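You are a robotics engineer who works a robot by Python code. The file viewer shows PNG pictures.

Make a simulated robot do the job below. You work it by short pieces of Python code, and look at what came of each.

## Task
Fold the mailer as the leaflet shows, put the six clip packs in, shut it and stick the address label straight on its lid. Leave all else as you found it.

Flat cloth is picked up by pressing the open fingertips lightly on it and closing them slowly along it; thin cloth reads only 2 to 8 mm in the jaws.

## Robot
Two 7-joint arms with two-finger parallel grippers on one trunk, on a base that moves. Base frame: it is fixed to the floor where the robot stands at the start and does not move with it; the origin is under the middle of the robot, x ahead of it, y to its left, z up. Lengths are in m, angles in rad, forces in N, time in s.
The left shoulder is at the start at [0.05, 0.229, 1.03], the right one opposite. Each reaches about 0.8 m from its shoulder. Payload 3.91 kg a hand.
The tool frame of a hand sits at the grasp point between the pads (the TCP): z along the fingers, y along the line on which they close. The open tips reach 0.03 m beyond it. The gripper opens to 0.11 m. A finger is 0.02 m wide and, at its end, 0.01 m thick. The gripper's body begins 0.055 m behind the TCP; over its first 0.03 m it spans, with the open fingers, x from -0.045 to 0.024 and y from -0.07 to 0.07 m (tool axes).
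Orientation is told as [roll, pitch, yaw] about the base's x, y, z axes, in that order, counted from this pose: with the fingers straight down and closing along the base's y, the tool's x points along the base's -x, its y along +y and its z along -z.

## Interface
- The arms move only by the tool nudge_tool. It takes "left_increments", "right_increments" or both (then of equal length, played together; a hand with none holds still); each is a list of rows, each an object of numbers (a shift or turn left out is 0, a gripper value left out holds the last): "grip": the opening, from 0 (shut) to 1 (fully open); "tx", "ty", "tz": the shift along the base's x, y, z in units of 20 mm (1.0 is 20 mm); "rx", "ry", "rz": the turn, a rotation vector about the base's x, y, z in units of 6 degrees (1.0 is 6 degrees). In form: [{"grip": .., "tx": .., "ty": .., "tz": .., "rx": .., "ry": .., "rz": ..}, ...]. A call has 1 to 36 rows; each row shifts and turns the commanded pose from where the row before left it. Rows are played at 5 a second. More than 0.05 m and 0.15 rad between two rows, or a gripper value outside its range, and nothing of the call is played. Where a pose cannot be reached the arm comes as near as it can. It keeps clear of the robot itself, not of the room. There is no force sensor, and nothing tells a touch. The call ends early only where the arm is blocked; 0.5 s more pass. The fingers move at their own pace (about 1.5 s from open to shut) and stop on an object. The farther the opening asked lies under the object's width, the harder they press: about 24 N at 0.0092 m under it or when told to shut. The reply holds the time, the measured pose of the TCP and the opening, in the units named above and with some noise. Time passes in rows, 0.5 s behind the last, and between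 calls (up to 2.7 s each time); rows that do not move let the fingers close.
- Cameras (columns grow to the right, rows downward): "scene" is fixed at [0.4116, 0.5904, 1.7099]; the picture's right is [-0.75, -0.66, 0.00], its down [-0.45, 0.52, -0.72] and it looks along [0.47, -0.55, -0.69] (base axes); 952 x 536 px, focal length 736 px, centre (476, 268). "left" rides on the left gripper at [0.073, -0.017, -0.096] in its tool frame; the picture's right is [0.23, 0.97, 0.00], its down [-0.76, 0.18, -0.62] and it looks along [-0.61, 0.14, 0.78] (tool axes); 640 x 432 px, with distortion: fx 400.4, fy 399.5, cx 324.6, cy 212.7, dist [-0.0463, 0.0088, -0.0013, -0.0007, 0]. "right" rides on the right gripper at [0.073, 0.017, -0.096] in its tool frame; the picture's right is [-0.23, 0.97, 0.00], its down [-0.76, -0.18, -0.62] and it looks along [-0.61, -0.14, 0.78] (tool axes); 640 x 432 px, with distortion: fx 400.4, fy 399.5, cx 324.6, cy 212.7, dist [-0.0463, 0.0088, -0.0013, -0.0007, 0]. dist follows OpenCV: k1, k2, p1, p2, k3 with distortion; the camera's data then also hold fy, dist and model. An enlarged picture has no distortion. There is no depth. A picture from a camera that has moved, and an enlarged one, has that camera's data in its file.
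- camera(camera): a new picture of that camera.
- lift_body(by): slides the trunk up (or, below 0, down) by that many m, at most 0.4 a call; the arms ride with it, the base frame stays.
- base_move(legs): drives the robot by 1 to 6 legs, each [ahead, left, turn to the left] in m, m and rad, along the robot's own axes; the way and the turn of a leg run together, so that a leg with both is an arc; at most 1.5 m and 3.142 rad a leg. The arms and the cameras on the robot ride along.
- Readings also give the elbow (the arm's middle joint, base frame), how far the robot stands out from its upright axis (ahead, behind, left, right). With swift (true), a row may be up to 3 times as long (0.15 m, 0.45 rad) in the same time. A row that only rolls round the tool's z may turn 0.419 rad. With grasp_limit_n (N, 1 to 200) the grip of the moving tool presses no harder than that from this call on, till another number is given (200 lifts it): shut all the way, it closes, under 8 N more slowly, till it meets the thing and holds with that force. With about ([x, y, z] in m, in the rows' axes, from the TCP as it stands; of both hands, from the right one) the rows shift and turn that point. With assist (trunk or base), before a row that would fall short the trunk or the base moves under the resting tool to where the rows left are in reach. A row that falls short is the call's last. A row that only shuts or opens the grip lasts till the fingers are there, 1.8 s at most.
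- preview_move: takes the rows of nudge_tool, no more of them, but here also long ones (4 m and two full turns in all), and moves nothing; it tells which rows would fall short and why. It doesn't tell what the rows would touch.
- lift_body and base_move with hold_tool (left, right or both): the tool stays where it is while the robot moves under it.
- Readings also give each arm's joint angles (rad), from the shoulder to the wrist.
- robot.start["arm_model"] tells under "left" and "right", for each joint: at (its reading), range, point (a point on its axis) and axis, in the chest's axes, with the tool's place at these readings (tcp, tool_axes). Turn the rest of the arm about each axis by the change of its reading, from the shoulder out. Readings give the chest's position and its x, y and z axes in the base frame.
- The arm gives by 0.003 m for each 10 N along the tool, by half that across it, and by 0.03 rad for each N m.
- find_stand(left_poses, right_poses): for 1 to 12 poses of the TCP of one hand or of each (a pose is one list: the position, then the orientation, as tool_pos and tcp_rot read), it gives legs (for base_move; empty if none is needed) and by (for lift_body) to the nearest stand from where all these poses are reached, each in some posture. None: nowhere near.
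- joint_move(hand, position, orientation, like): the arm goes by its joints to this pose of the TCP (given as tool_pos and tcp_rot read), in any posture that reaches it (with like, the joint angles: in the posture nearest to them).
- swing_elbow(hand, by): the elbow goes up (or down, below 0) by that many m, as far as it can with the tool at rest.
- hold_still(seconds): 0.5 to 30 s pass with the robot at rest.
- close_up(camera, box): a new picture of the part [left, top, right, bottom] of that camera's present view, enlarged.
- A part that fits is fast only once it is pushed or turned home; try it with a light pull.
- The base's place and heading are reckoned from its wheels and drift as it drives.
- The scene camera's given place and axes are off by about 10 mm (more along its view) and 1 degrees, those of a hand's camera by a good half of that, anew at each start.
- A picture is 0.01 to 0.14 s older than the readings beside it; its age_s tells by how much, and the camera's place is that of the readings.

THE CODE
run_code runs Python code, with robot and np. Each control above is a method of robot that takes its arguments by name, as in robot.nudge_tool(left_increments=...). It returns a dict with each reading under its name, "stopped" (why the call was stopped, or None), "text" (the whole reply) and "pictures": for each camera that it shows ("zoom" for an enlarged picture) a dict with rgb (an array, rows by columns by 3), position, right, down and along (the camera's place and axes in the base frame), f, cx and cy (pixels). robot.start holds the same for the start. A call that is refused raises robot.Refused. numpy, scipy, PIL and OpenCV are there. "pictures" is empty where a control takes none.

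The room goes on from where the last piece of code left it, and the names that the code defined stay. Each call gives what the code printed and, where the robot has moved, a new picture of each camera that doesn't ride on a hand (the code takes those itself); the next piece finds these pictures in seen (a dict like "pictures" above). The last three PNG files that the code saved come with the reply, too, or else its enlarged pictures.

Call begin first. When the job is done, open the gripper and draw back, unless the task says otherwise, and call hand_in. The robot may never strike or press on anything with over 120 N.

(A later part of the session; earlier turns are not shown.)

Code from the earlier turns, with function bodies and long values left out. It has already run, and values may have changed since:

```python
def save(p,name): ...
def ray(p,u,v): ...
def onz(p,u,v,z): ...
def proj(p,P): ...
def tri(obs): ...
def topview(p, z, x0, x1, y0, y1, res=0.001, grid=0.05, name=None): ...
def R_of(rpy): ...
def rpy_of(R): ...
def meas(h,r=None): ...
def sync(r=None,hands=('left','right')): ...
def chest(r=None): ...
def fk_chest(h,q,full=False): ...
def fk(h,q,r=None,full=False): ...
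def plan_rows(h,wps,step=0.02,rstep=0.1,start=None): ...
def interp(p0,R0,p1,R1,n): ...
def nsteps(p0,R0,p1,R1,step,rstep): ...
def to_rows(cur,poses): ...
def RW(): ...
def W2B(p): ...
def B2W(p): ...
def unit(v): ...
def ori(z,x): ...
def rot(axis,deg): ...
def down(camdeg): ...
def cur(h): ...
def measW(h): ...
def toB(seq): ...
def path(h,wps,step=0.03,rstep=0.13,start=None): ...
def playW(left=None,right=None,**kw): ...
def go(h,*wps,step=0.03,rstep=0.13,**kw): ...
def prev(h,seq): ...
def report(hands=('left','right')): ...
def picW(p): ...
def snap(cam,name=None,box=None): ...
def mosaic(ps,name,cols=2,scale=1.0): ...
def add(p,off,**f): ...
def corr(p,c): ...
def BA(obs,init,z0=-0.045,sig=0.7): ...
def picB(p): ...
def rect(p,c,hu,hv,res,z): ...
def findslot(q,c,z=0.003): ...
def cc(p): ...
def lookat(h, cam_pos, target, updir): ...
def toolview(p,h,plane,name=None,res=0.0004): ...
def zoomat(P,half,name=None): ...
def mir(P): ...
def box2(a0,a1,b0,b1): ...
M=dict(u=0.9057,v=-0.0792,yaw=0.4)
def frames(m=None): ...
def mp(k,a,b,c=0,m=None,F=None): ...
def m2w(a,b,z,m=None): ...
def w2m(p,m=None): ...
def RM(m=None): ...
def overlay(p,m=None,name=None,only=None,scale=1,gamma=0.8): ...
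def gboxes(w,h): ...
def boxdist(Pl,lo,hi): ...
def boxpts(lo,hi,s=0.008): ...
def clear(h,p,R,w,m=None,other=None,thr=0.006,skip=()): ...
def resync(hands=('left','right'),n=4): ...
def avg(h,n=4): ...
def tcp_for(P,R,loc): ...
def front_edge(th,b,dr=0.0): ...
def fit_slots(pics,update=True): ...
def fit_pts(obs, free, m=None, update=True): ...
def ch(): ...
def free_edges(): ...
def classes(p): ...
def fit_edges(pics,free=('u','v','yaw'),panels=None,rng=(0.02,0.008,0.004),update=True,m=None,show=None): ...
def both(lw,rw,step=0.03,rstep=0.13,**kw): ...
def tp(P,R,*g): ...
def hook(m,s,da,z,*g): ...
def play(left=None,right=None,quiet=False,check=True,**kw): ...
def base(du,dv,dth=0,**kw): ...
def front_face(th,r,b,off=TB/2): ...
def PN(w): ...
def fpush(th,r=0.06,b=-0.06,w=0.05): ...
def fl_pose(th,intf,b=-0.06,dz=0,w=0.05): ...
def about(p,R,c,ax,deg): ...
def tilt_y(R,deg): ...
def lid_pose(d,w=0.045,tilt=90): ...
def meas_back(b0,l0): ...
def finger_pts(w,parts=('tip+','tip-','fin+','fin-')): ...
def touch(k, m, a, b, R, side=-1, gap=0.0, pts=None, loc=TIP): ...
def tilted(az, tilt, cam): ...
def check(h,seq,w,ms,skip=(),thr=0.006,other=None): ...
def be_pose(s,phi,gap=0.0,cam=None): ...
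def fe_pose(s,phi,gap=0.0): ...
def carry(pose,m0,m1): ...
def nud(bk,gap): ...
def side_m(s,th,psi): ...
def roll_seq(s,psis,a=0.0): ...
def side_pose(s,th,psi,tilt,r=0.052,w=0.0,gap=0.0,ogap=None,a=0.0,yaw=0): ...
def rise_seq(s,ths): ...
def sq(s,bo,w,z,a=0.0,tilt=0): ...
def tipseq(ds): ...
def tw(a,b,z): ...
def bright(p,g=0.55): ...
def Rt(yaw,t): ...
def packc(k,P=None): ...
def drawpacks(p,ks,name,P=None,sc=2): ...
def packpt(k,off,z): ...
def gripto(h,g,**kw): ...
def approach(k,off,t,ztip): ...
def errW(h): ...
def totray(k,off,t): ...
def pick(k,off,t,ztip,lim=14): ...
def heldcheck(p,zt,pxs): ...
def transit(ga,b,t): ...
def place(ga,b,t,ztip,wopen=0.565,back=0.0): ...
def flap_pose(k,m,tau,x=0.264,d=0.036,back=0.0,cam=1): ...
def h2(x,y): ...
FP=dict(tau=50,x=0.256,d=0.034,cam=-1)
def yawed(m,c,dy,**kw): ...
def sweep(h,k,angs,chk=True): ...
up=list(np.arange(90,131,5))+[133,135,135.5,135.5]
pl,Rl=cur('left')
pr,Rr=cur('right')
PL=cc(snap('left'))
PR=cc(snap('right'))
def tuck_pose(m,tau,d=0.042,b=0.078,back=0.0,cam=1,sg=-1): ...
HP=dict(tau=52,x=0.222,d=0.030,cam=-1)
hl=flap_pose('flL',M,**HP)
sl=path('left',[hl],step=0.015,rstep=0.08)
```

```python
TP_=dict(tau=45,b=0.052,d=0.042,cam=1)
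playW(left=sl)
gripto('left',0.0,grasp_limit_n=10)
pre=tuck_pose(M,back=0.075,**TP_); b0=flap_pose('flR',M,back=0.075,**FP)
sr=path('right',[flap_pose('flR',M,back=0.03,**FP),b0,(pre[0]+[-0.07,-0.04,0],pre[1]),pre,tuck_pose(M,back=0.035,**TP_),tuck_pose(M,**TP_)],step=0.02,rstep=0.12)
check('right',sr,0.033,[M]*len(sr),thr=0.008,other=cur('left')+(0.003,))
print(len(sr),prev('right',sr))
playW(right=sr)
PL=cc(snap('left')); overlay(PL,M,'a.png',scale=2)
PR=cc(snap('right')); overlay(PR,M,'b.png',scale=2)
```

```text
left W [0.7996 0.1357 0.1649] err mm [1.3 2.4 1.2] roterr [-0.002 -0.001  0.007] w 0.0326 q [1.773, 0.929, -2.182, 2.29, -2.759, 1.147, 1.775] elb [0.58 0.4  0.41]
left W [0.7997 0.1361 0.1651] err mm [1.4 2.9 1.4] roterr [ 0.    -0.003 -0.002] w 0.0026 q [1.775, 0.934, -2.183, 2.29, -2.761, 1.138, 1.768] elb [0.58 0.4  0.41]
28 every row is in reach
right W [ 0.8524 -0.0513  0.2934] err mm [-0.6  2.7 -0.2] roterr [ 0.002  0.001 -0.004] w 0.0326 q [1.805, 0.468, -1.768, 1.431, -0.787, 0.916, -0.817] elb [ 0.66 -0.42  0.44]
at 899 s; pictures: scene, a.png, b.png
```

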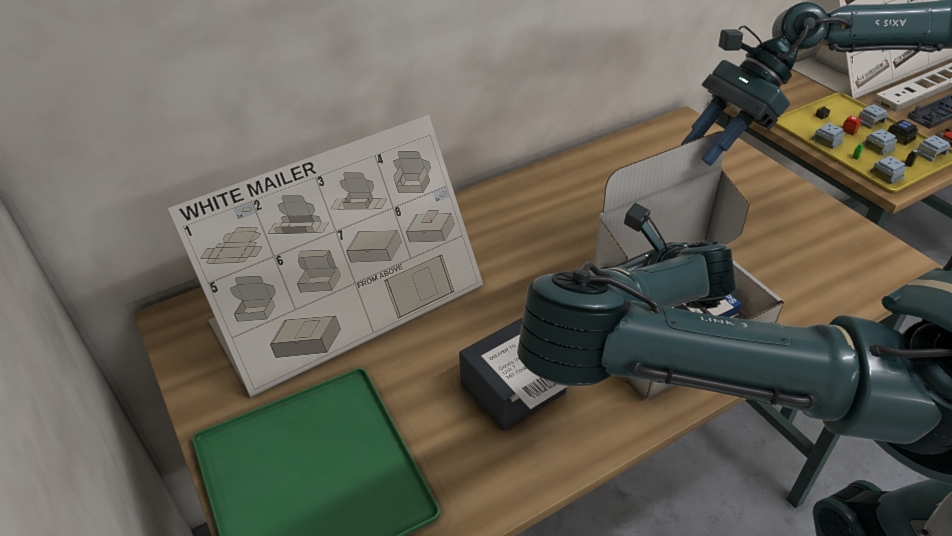

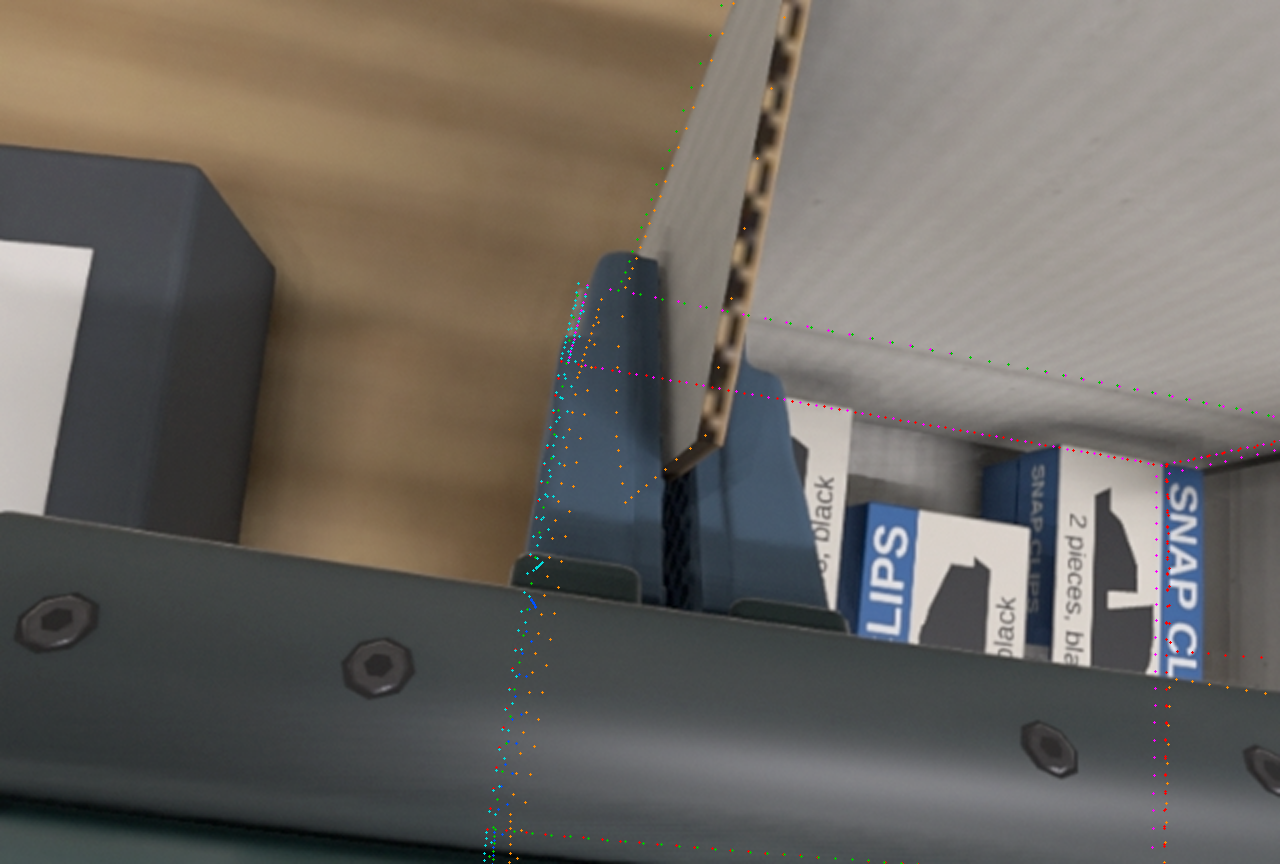

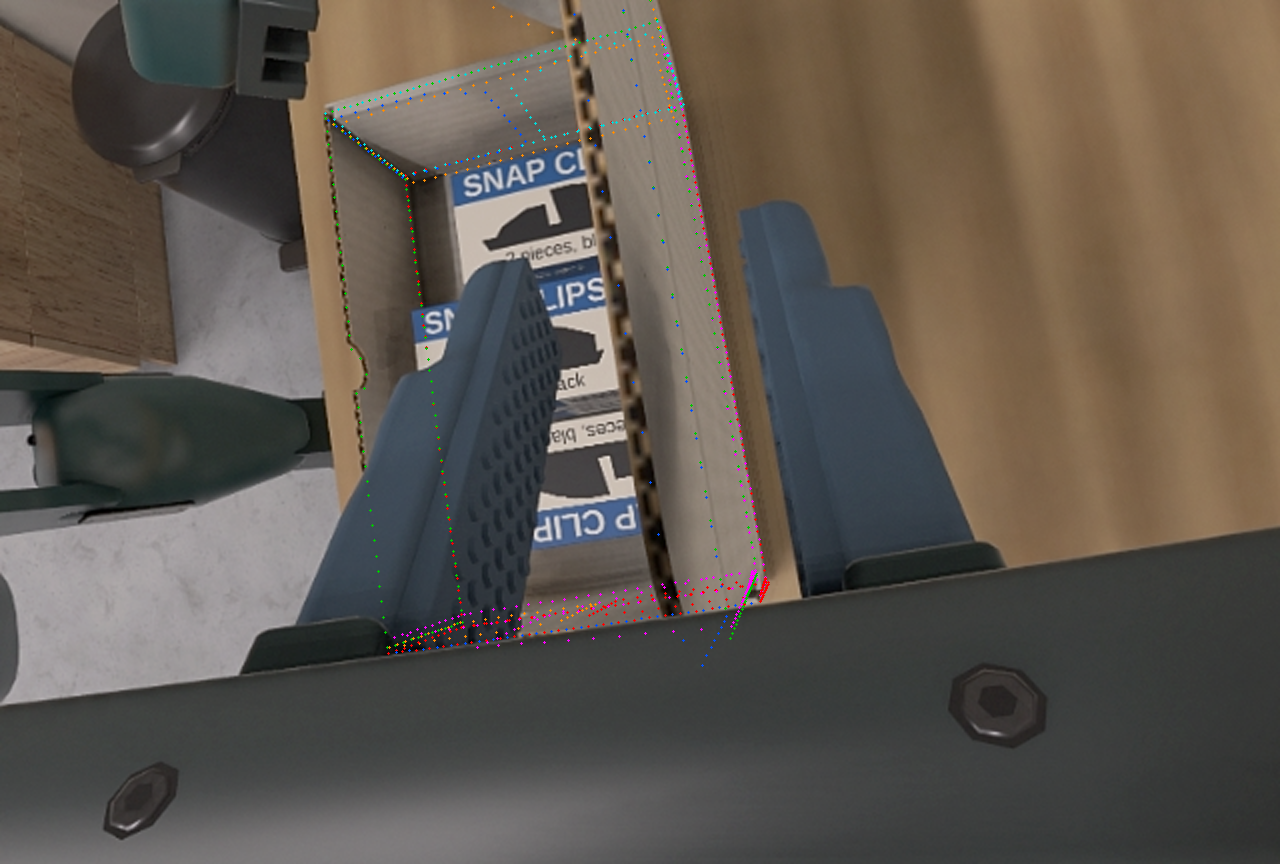

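```python
gripto('right',0.0,grasp_limit_n=15)
def tsweep(angs,lids=None,other=True):
    ms=[dict(M,tuck=a,**({} if lids is None else {'lid':lids[i]})) for i,a in enumerate(angs)]; seq=[tuck_pose(m_,**TP_) for m_ in ms]
    for s_,m_ in zip(seq,ms):
        c=clear('right',s_[0],s_[1],0.003,m_,skip=('tuck',),thr=0.005,other=cur('left')+(0.003,) if other else None)
        if c: print(m_['tuck'],m_['lid'],c); raise RuntimeError('tight')
    playW(right=seq); M.update(ms[-1])
tsweep(list(np.arange(4,61,4)))
PL=cc(snap('left')); overlay(PL,M,'a.png',scale=2)
PR=cc(snap('right')); overlay(PR,M,'b.png',scale=2)
```

```text
right W [ 0.8524 -0.0515  0.2934] err mm [-0.6  2.5 -0.2] roterr [ 0.002  0.001 -0.004] w 0.0026 q [1.805, 0.468, -1.768, 1.431, -0.789, 0.916, -0.817] elb [ 0.66 -0.42  0.44]
right W [ 0.7956 -0.0533  0.2646] err mm [-2.   0.   1.3] roterr [ 0.008 -0.001  0.003] w 0.0023 q [1.634, 0.691, -1.784, 2.173, -2.803, 0.635, 0.187] elb [ 0.63 -0.48  0.39]
at 904 s; pictures: scene, a.png, b.png
```

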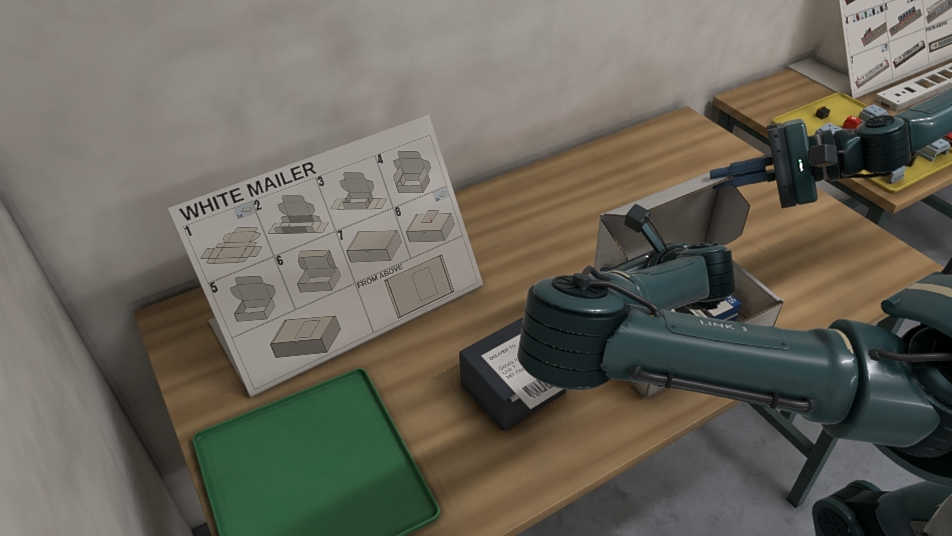

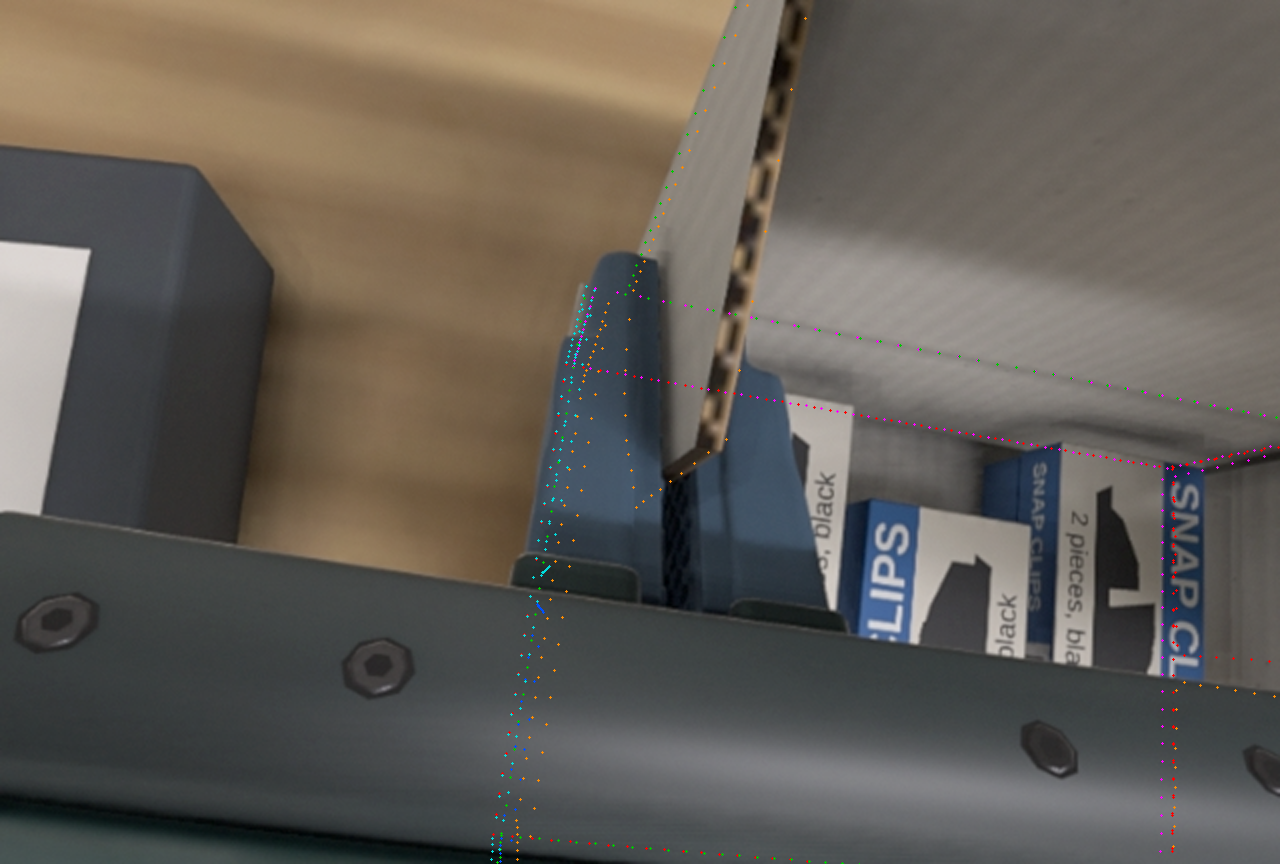

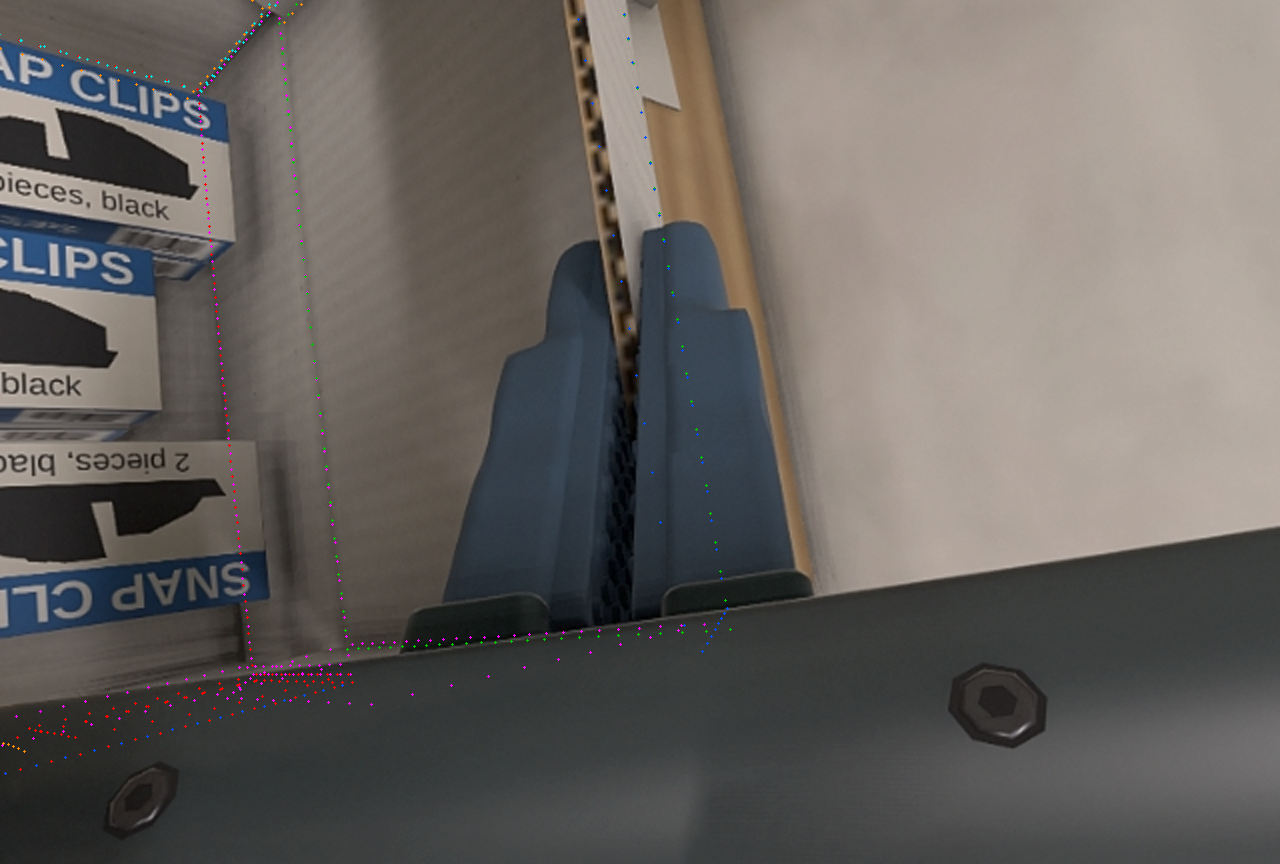

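```python
ms=[dict(M,tuck=a) for a in np.arange(64,105,4)]+[dict(M,tuck=a) for a in [90,75,62]]+[dict(M,tuck=62,lid=l) for l in [10,20,30,40,50,55]]
seq=[tuck_pose(m_,**TP_) for m_ in ms]
print(prev('right',seq))
```

```text
every row is in reach
at 904 s; pictures: scene
```

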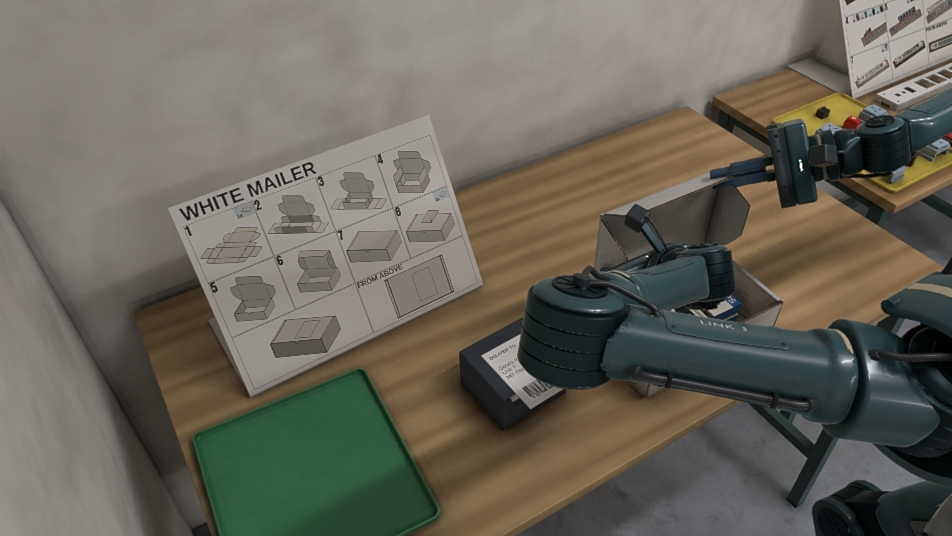

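```python
tsweep([64,68,72,76,80,84])
tsweep([88,92,96,99,102,102])
PR=cc(snap('right')); overlay(PR,M,'b.png',scale=2)
s=snap('scene','c.png',[520,100,900,400])
tsweep(list(np.linspace(98,63,10)))
```

```text
right W [ 0.7865 -0.0523  0.2399] err mm [-2.3  1.   1.4] roterr [ 0.006 -0.001  0.013] w 0.0023 q [0.38, 0.391, -0.716, 2.189, -2.848, 0.686, -1.176] elb [ 0.5  -0.4   0.11]
right W [ 0.7886 -0.0533  0.2189] err mm [-0.8  0.   0.1] roterr [ 0.003 -0.01   0.01 ] w 0.0023 q [0.218, 0.353, -0.679, 2.068, -2.875, 0.276, -1.539] elb [ 0.46 -0.39  0.09]
right W [ 0.795  -0.0544  0.2595] err mm [-0.9 -1.  -1. ] roterr [ 0.005 -0.004  0.009] w 0.0023 q [0.443, 0.15, -0.499, 2.18, -2.599, 1.211, -1.213] elb [ 0.53 -0.34  0.1 ]
at 909 s; pictures: scene, b.png, c.png
```

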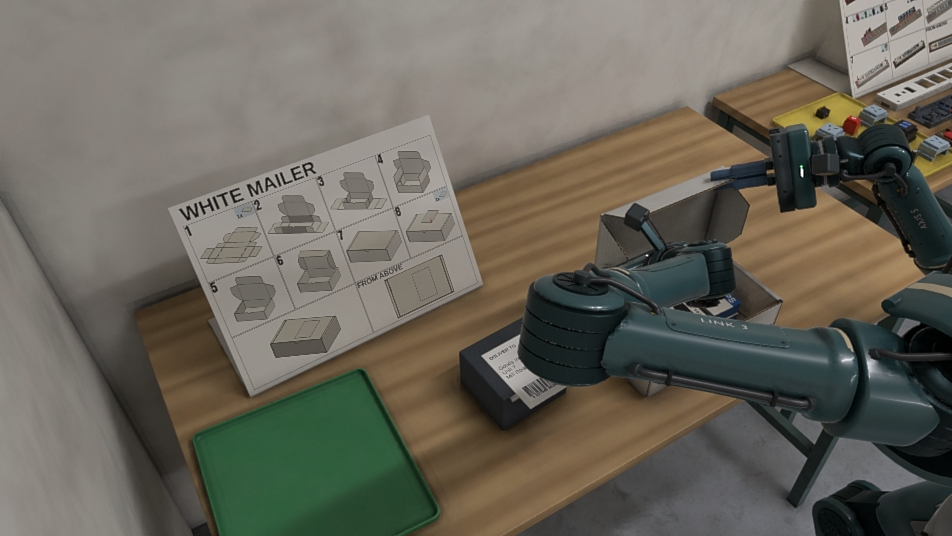

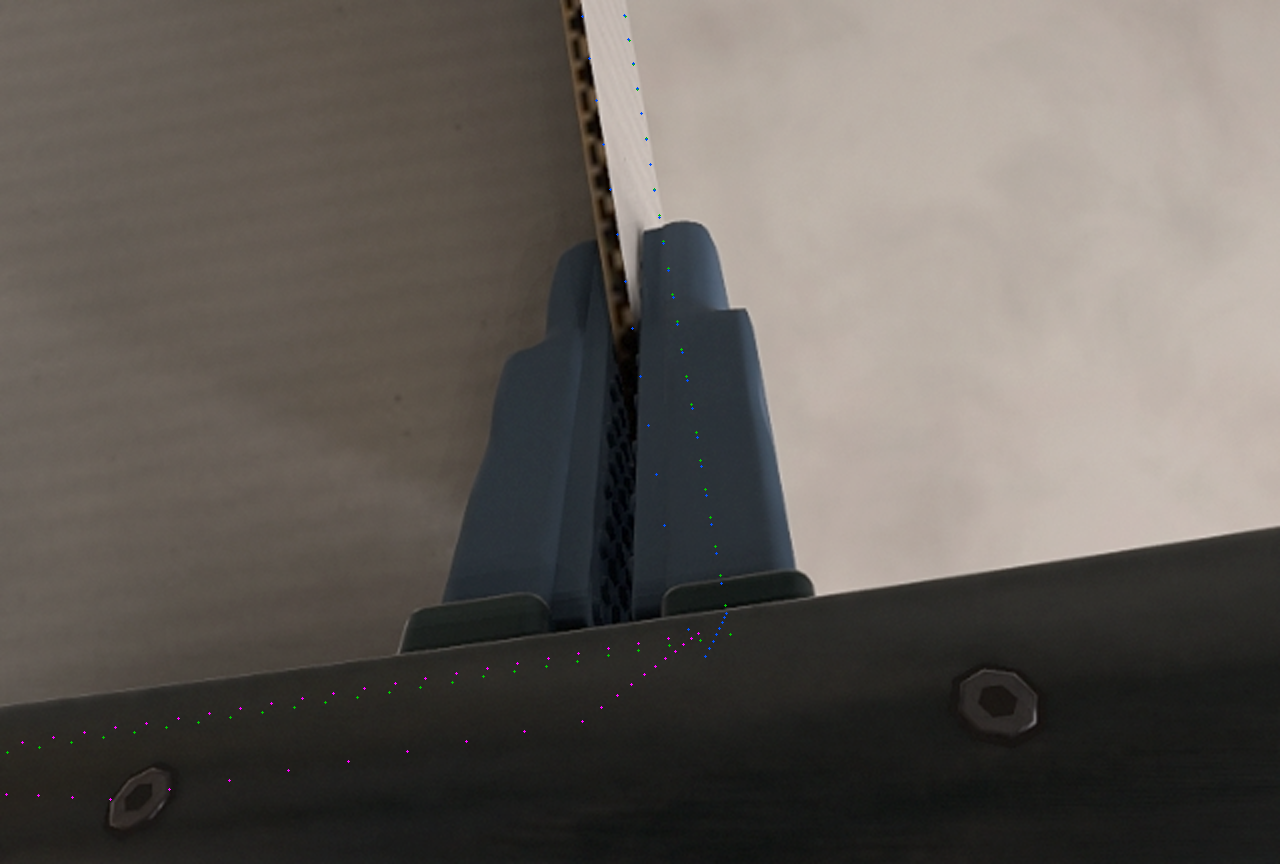

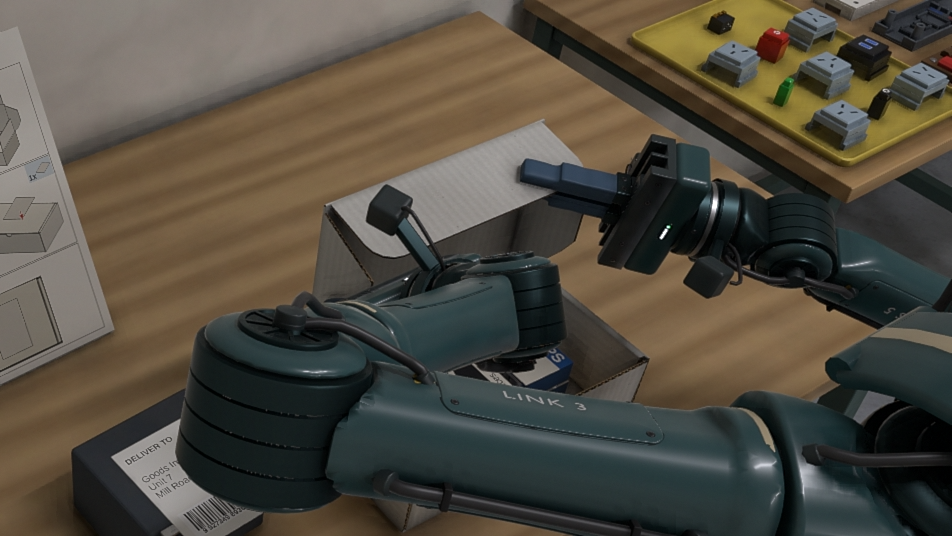

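```python
gripto('left',0.3)
VL=lookat('left',[0.74,0.32,0.30],[0.77,0.05,0.07],[0,0,1])
b0=flap_pose('flL',M,back=0.075,**HP)
sl=path('left',[flap_pose('flL',M,back=0.03,**HP),b0,(b0[0]+[-0.01,0.08,0.01],b0[1]),VL+(1.0,)],step=0.02,rstep=0.12)
check('left',sl,0.033,[M]*len(sl),thr=0.008,other=cur('right')+(0.003,)); print(VL[0],len(sl),prev('left',sl))
```

```text
left W [0.7998 0.1349 0.1647] err mm [1.5 1.7 1. ] roterr [-0.007 -0.001  0.006] w 0.0325 q [1.792, 0.935, -2.178, 2.295, -2.74, 1.14, 1.768] elb [0.57 0.4  0.41]
[0.7503 0.2269 0.2221] 24 left hand would fall short: row 5, 6, 7, 9 (row 5: joint 4 at its end (1 is at the shoulder); short by 0.009 m and 0.0 rad; another posture of the arm reaches the last pose; with assist the robot looks for a place from which the rows are in reach)
at 910 s; pictures: scene
```

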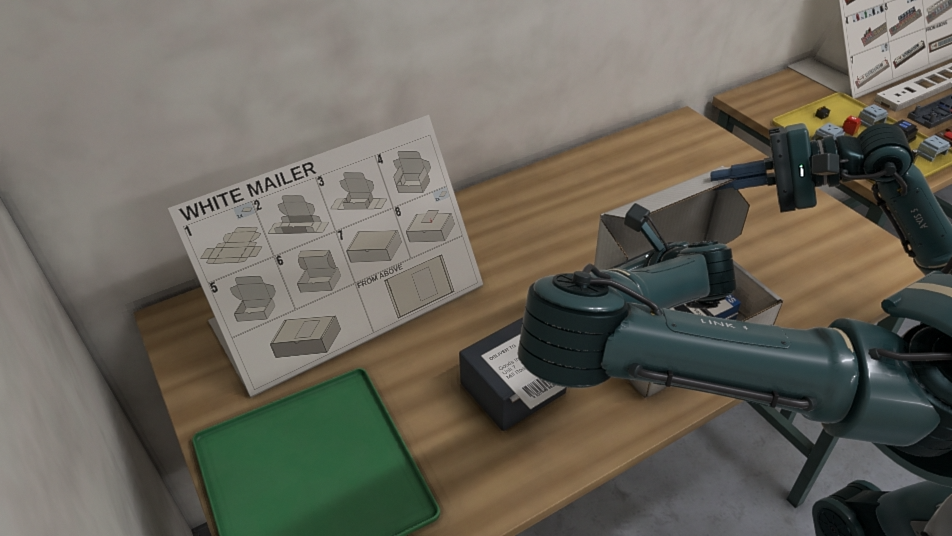

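```python
b0=flap_pose('flL',M,tau=38,x=0.232,d=0.086,cam=-1)
sl=path('left',[b0,(b0[0]+[0.005,0.08,0.01],b0[1]),VL+(1.0,)],step=0.02,rstep=0.1)
check('left',sl,0.033,[M]*len(sl),thr=0.008,other=cur('right')+(0.003,)); t_=prev('left',sl); print(len(sl),t_)
if 'every' in t_:
    playW(left=sl)
    PL=cc(snap('left')); overlay(PL,M,'a.png',scale=2)
```

```text
26 every row is in reach
left W [0.752  0.2283 0.221 ] err mm [ 1.6  1.4 -1.1] roterr [-0.001  0.002  0.001] w 0.1096 q [1.724, 1.333, -2.217, 1.59, 0.173, 1.255, -2.311] elb [0.47 0.46 0.37]
at 918 s; pictures: scene, a.png
```

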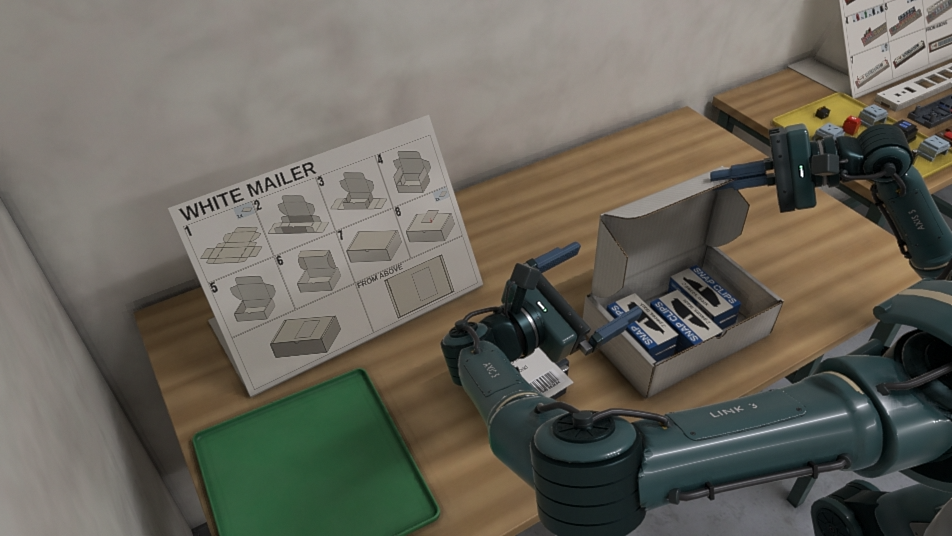

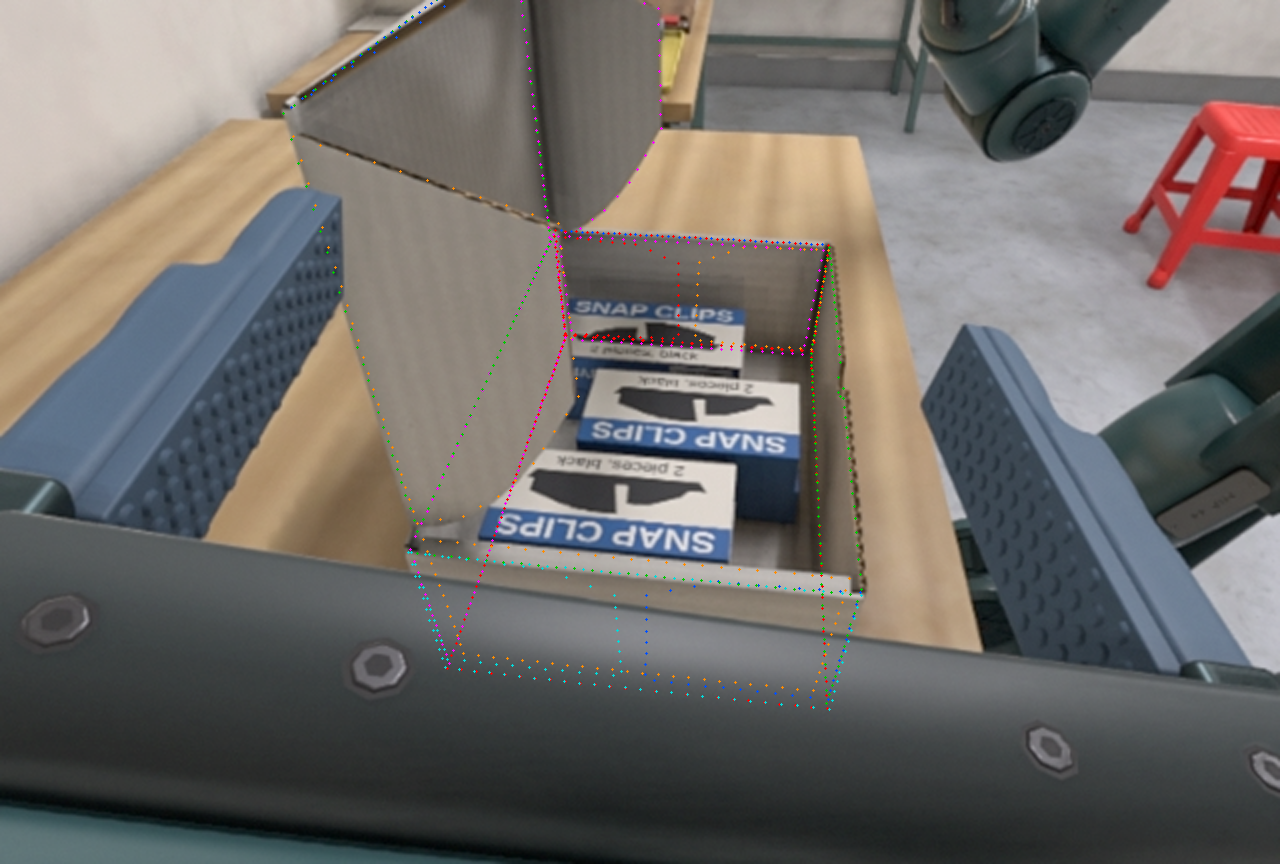

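```python
ls=list(np.arange(2,33,3))
tsweep([63]*len(ls),ls,other=False)
PL=cc(snap('left')); overlay(PL,M,'a.png',scale=2)
s=snap('scene','c.png',[560,160,820,400])
```

```text
right W [ 0.7035 -0.0513  0.2067] err mm [-1.8  1.1  2.5] roterr [ 0.004 -0.009  0.005] w 0.0023 q [-0.122, 0.264, -0.616, 2.314, -2.859, 0.429, -1.733] elb [ 0.36 -0.37  0.07]
at 920 s; pictures: scene, a.png, c.png
```

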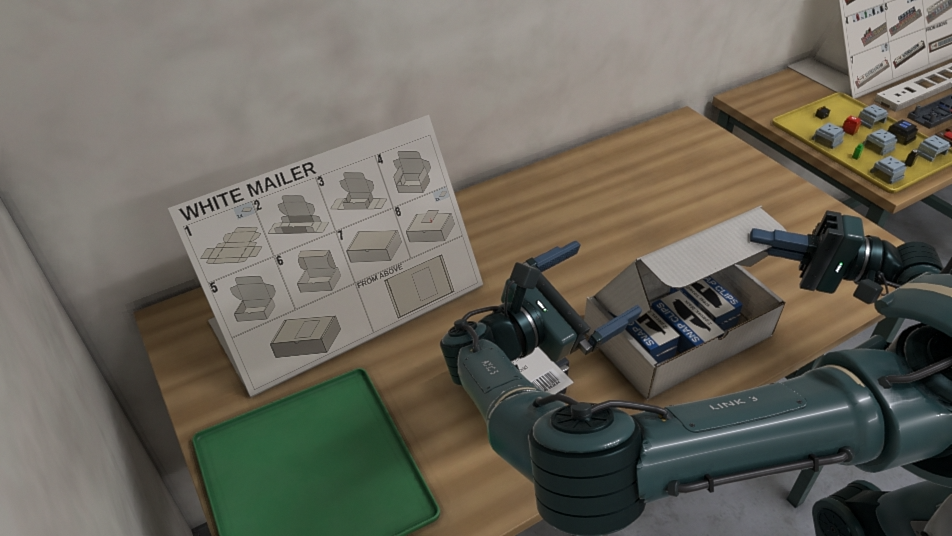

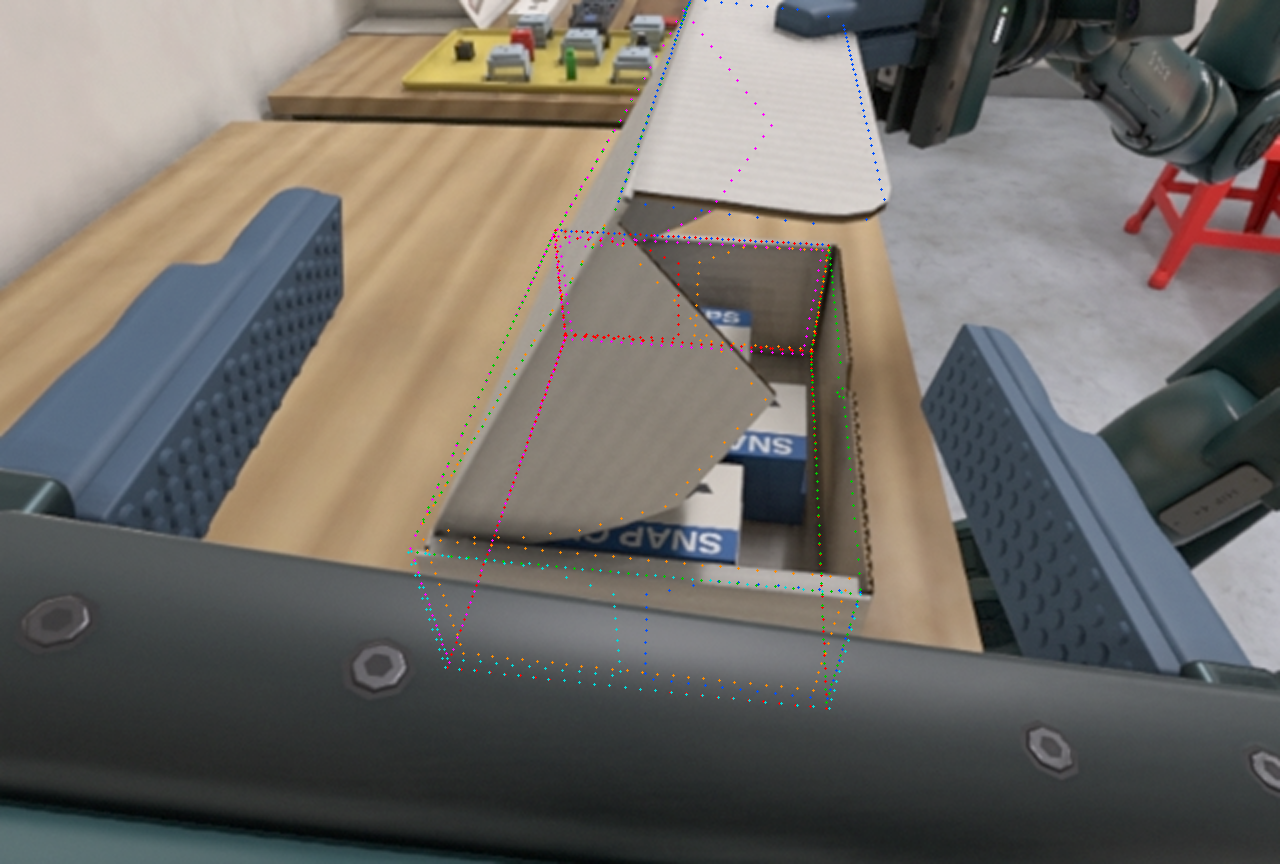

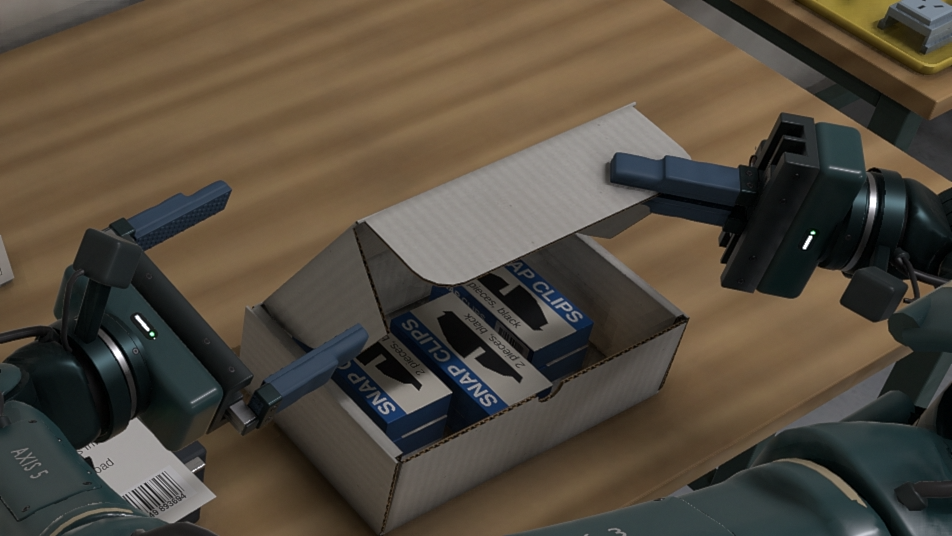

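```python
ls=[35,38,41,44,47,50,52]
print(prev('right',[tuck_pose(dict(M,tuck=60,lid=l),**TP_) for l in ls]))
tsweep([62,61,60,59,58,57,56],ls,other=False)
PL=cc(snap('left')); overlay(PL,M,'a.png',scale=2)
s=snap('scene','c.png',[560,160,820,400])
```

```text
every row is in reach
right W [ 0.6652 -0.0529  0.1575] err mm [-2.  -0.9  2.6] roterr [ 0.003 -0.017  0.006] w 0.0026 q [-0.23, 0.387, -0.719, 2.162, -2.831, -0.063, -1.974] elb [ 0.33 -0.4   0.09]
at 922 s; pictures: scene, a.png, c.png
```

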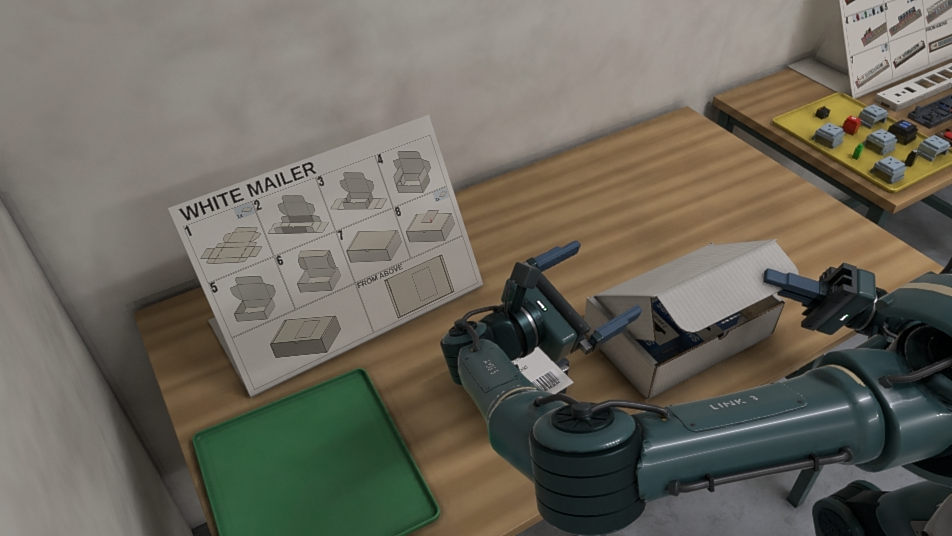

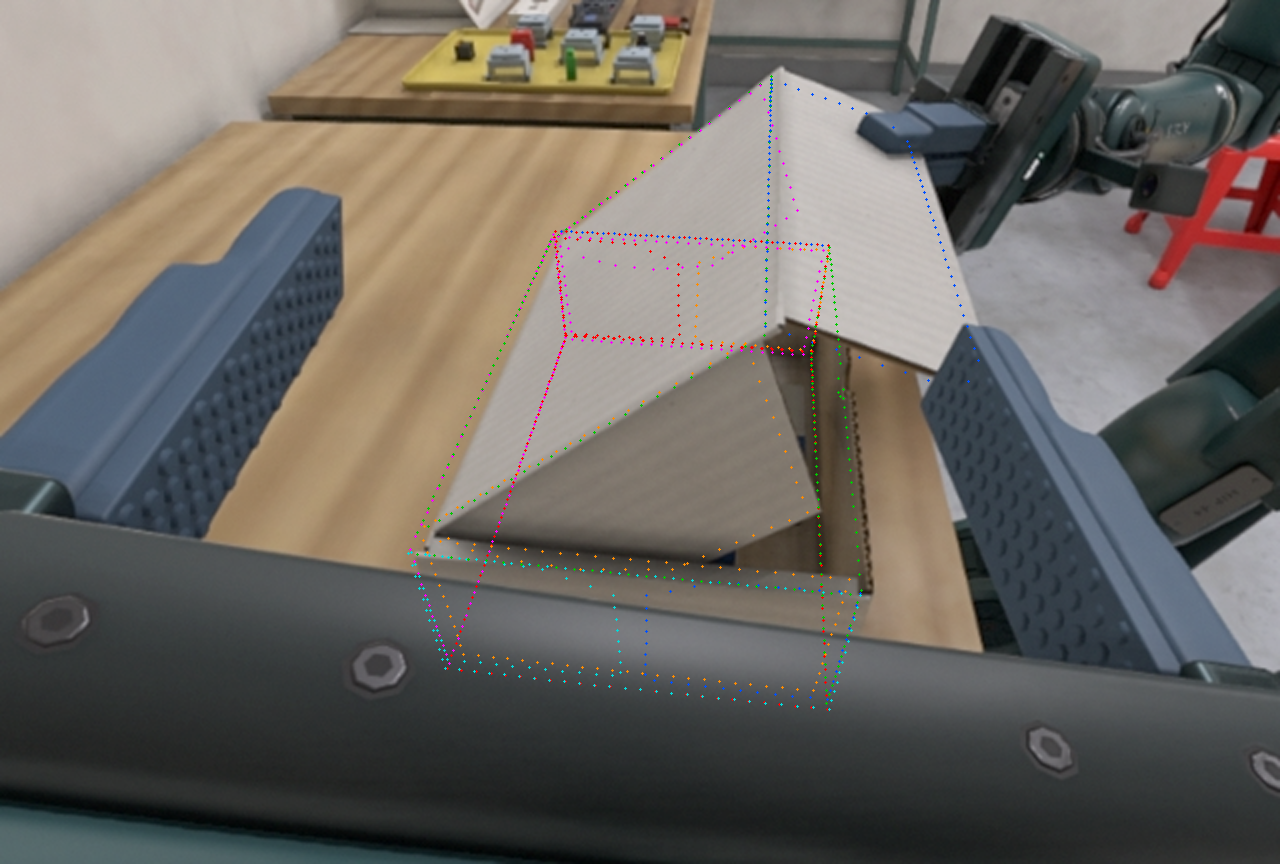

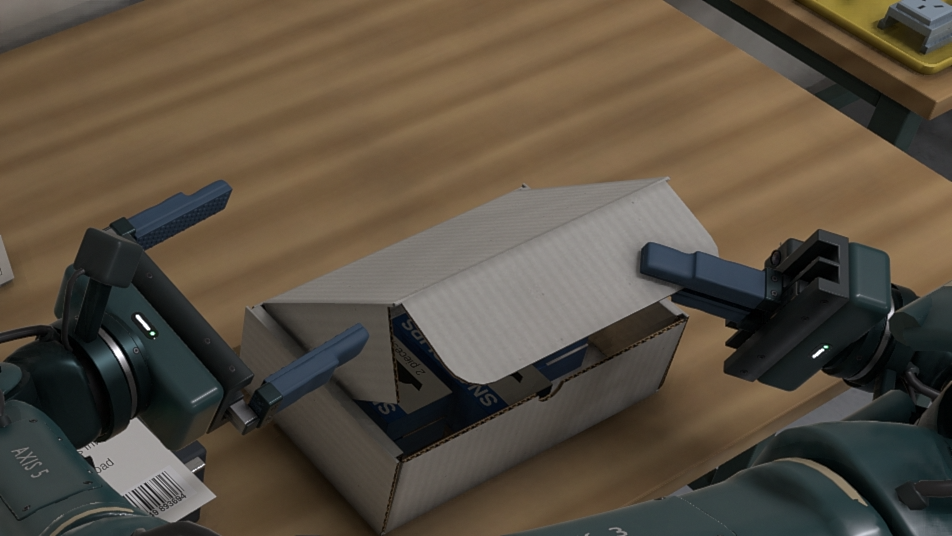

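```python
ms=[dict(M,tuck=t,lid=l) for t,l in [(54,55),(52,58),(50,61),(50,62)]]
for m_ in ms:
    s_=tuck_pose(m_,**TP_); print(clear('right',s_[0],s_[1],0.003,m_,skip=('tuck',),thr=0.02))
print(prev('right',[tuck_pose(m_,**TP_) for m_ in ms]))
try:
    tsweep([54,52,50,50],[55,58,61,62],other=False)
except Exception as e: print(e)
tsweep([52,54,56,58,60,61,62,62],[58,54,50,46,42,38,35,33],other=False)
gripto('right',0.3)
PL=cc(snap('left')); overlay(PL,M,'a.png',scale=2)
PR=cc(snap('right')); overlay(PR,M,'b.png',scale=2)
```

```text
{}
{}
{}
{}
every row is in reach
right W [ 0.6523 -0.0521  0.13  ] err mm [-1.2 -0.2  1.6] roterr [ 0.    -0.012  0.007] w 0.0026 q [-0.22, 0.442, -0.796, 2.065, -2.747, -0.251, -2.108] elb [ 0.33 -0.41  0.09]
right W [ 0.7028 -0.0526  0.202 ] err mm [-0.2 -0.2 -0.8] roterr [-0.002  0.002  0.003] w 0.0025 q [-0.206, 0.155, -0.539, 2.316, -2.658, 0.485, -2.016] elb [ 0.34 -0.34  0.07]
right W [ 0.7027 -0.0527  0.2019] err mm [-0.3 -0.3 -0.9] roterr [0.004 0.001 0.006] w 0.0325 q [-0.204, 0.159, -0.539, 2.314, -2.655, 0.478, -2.018] elb [ 0.34 -0.34  0.07]
at 926 s; pictures: scene, a.png, b.png
```

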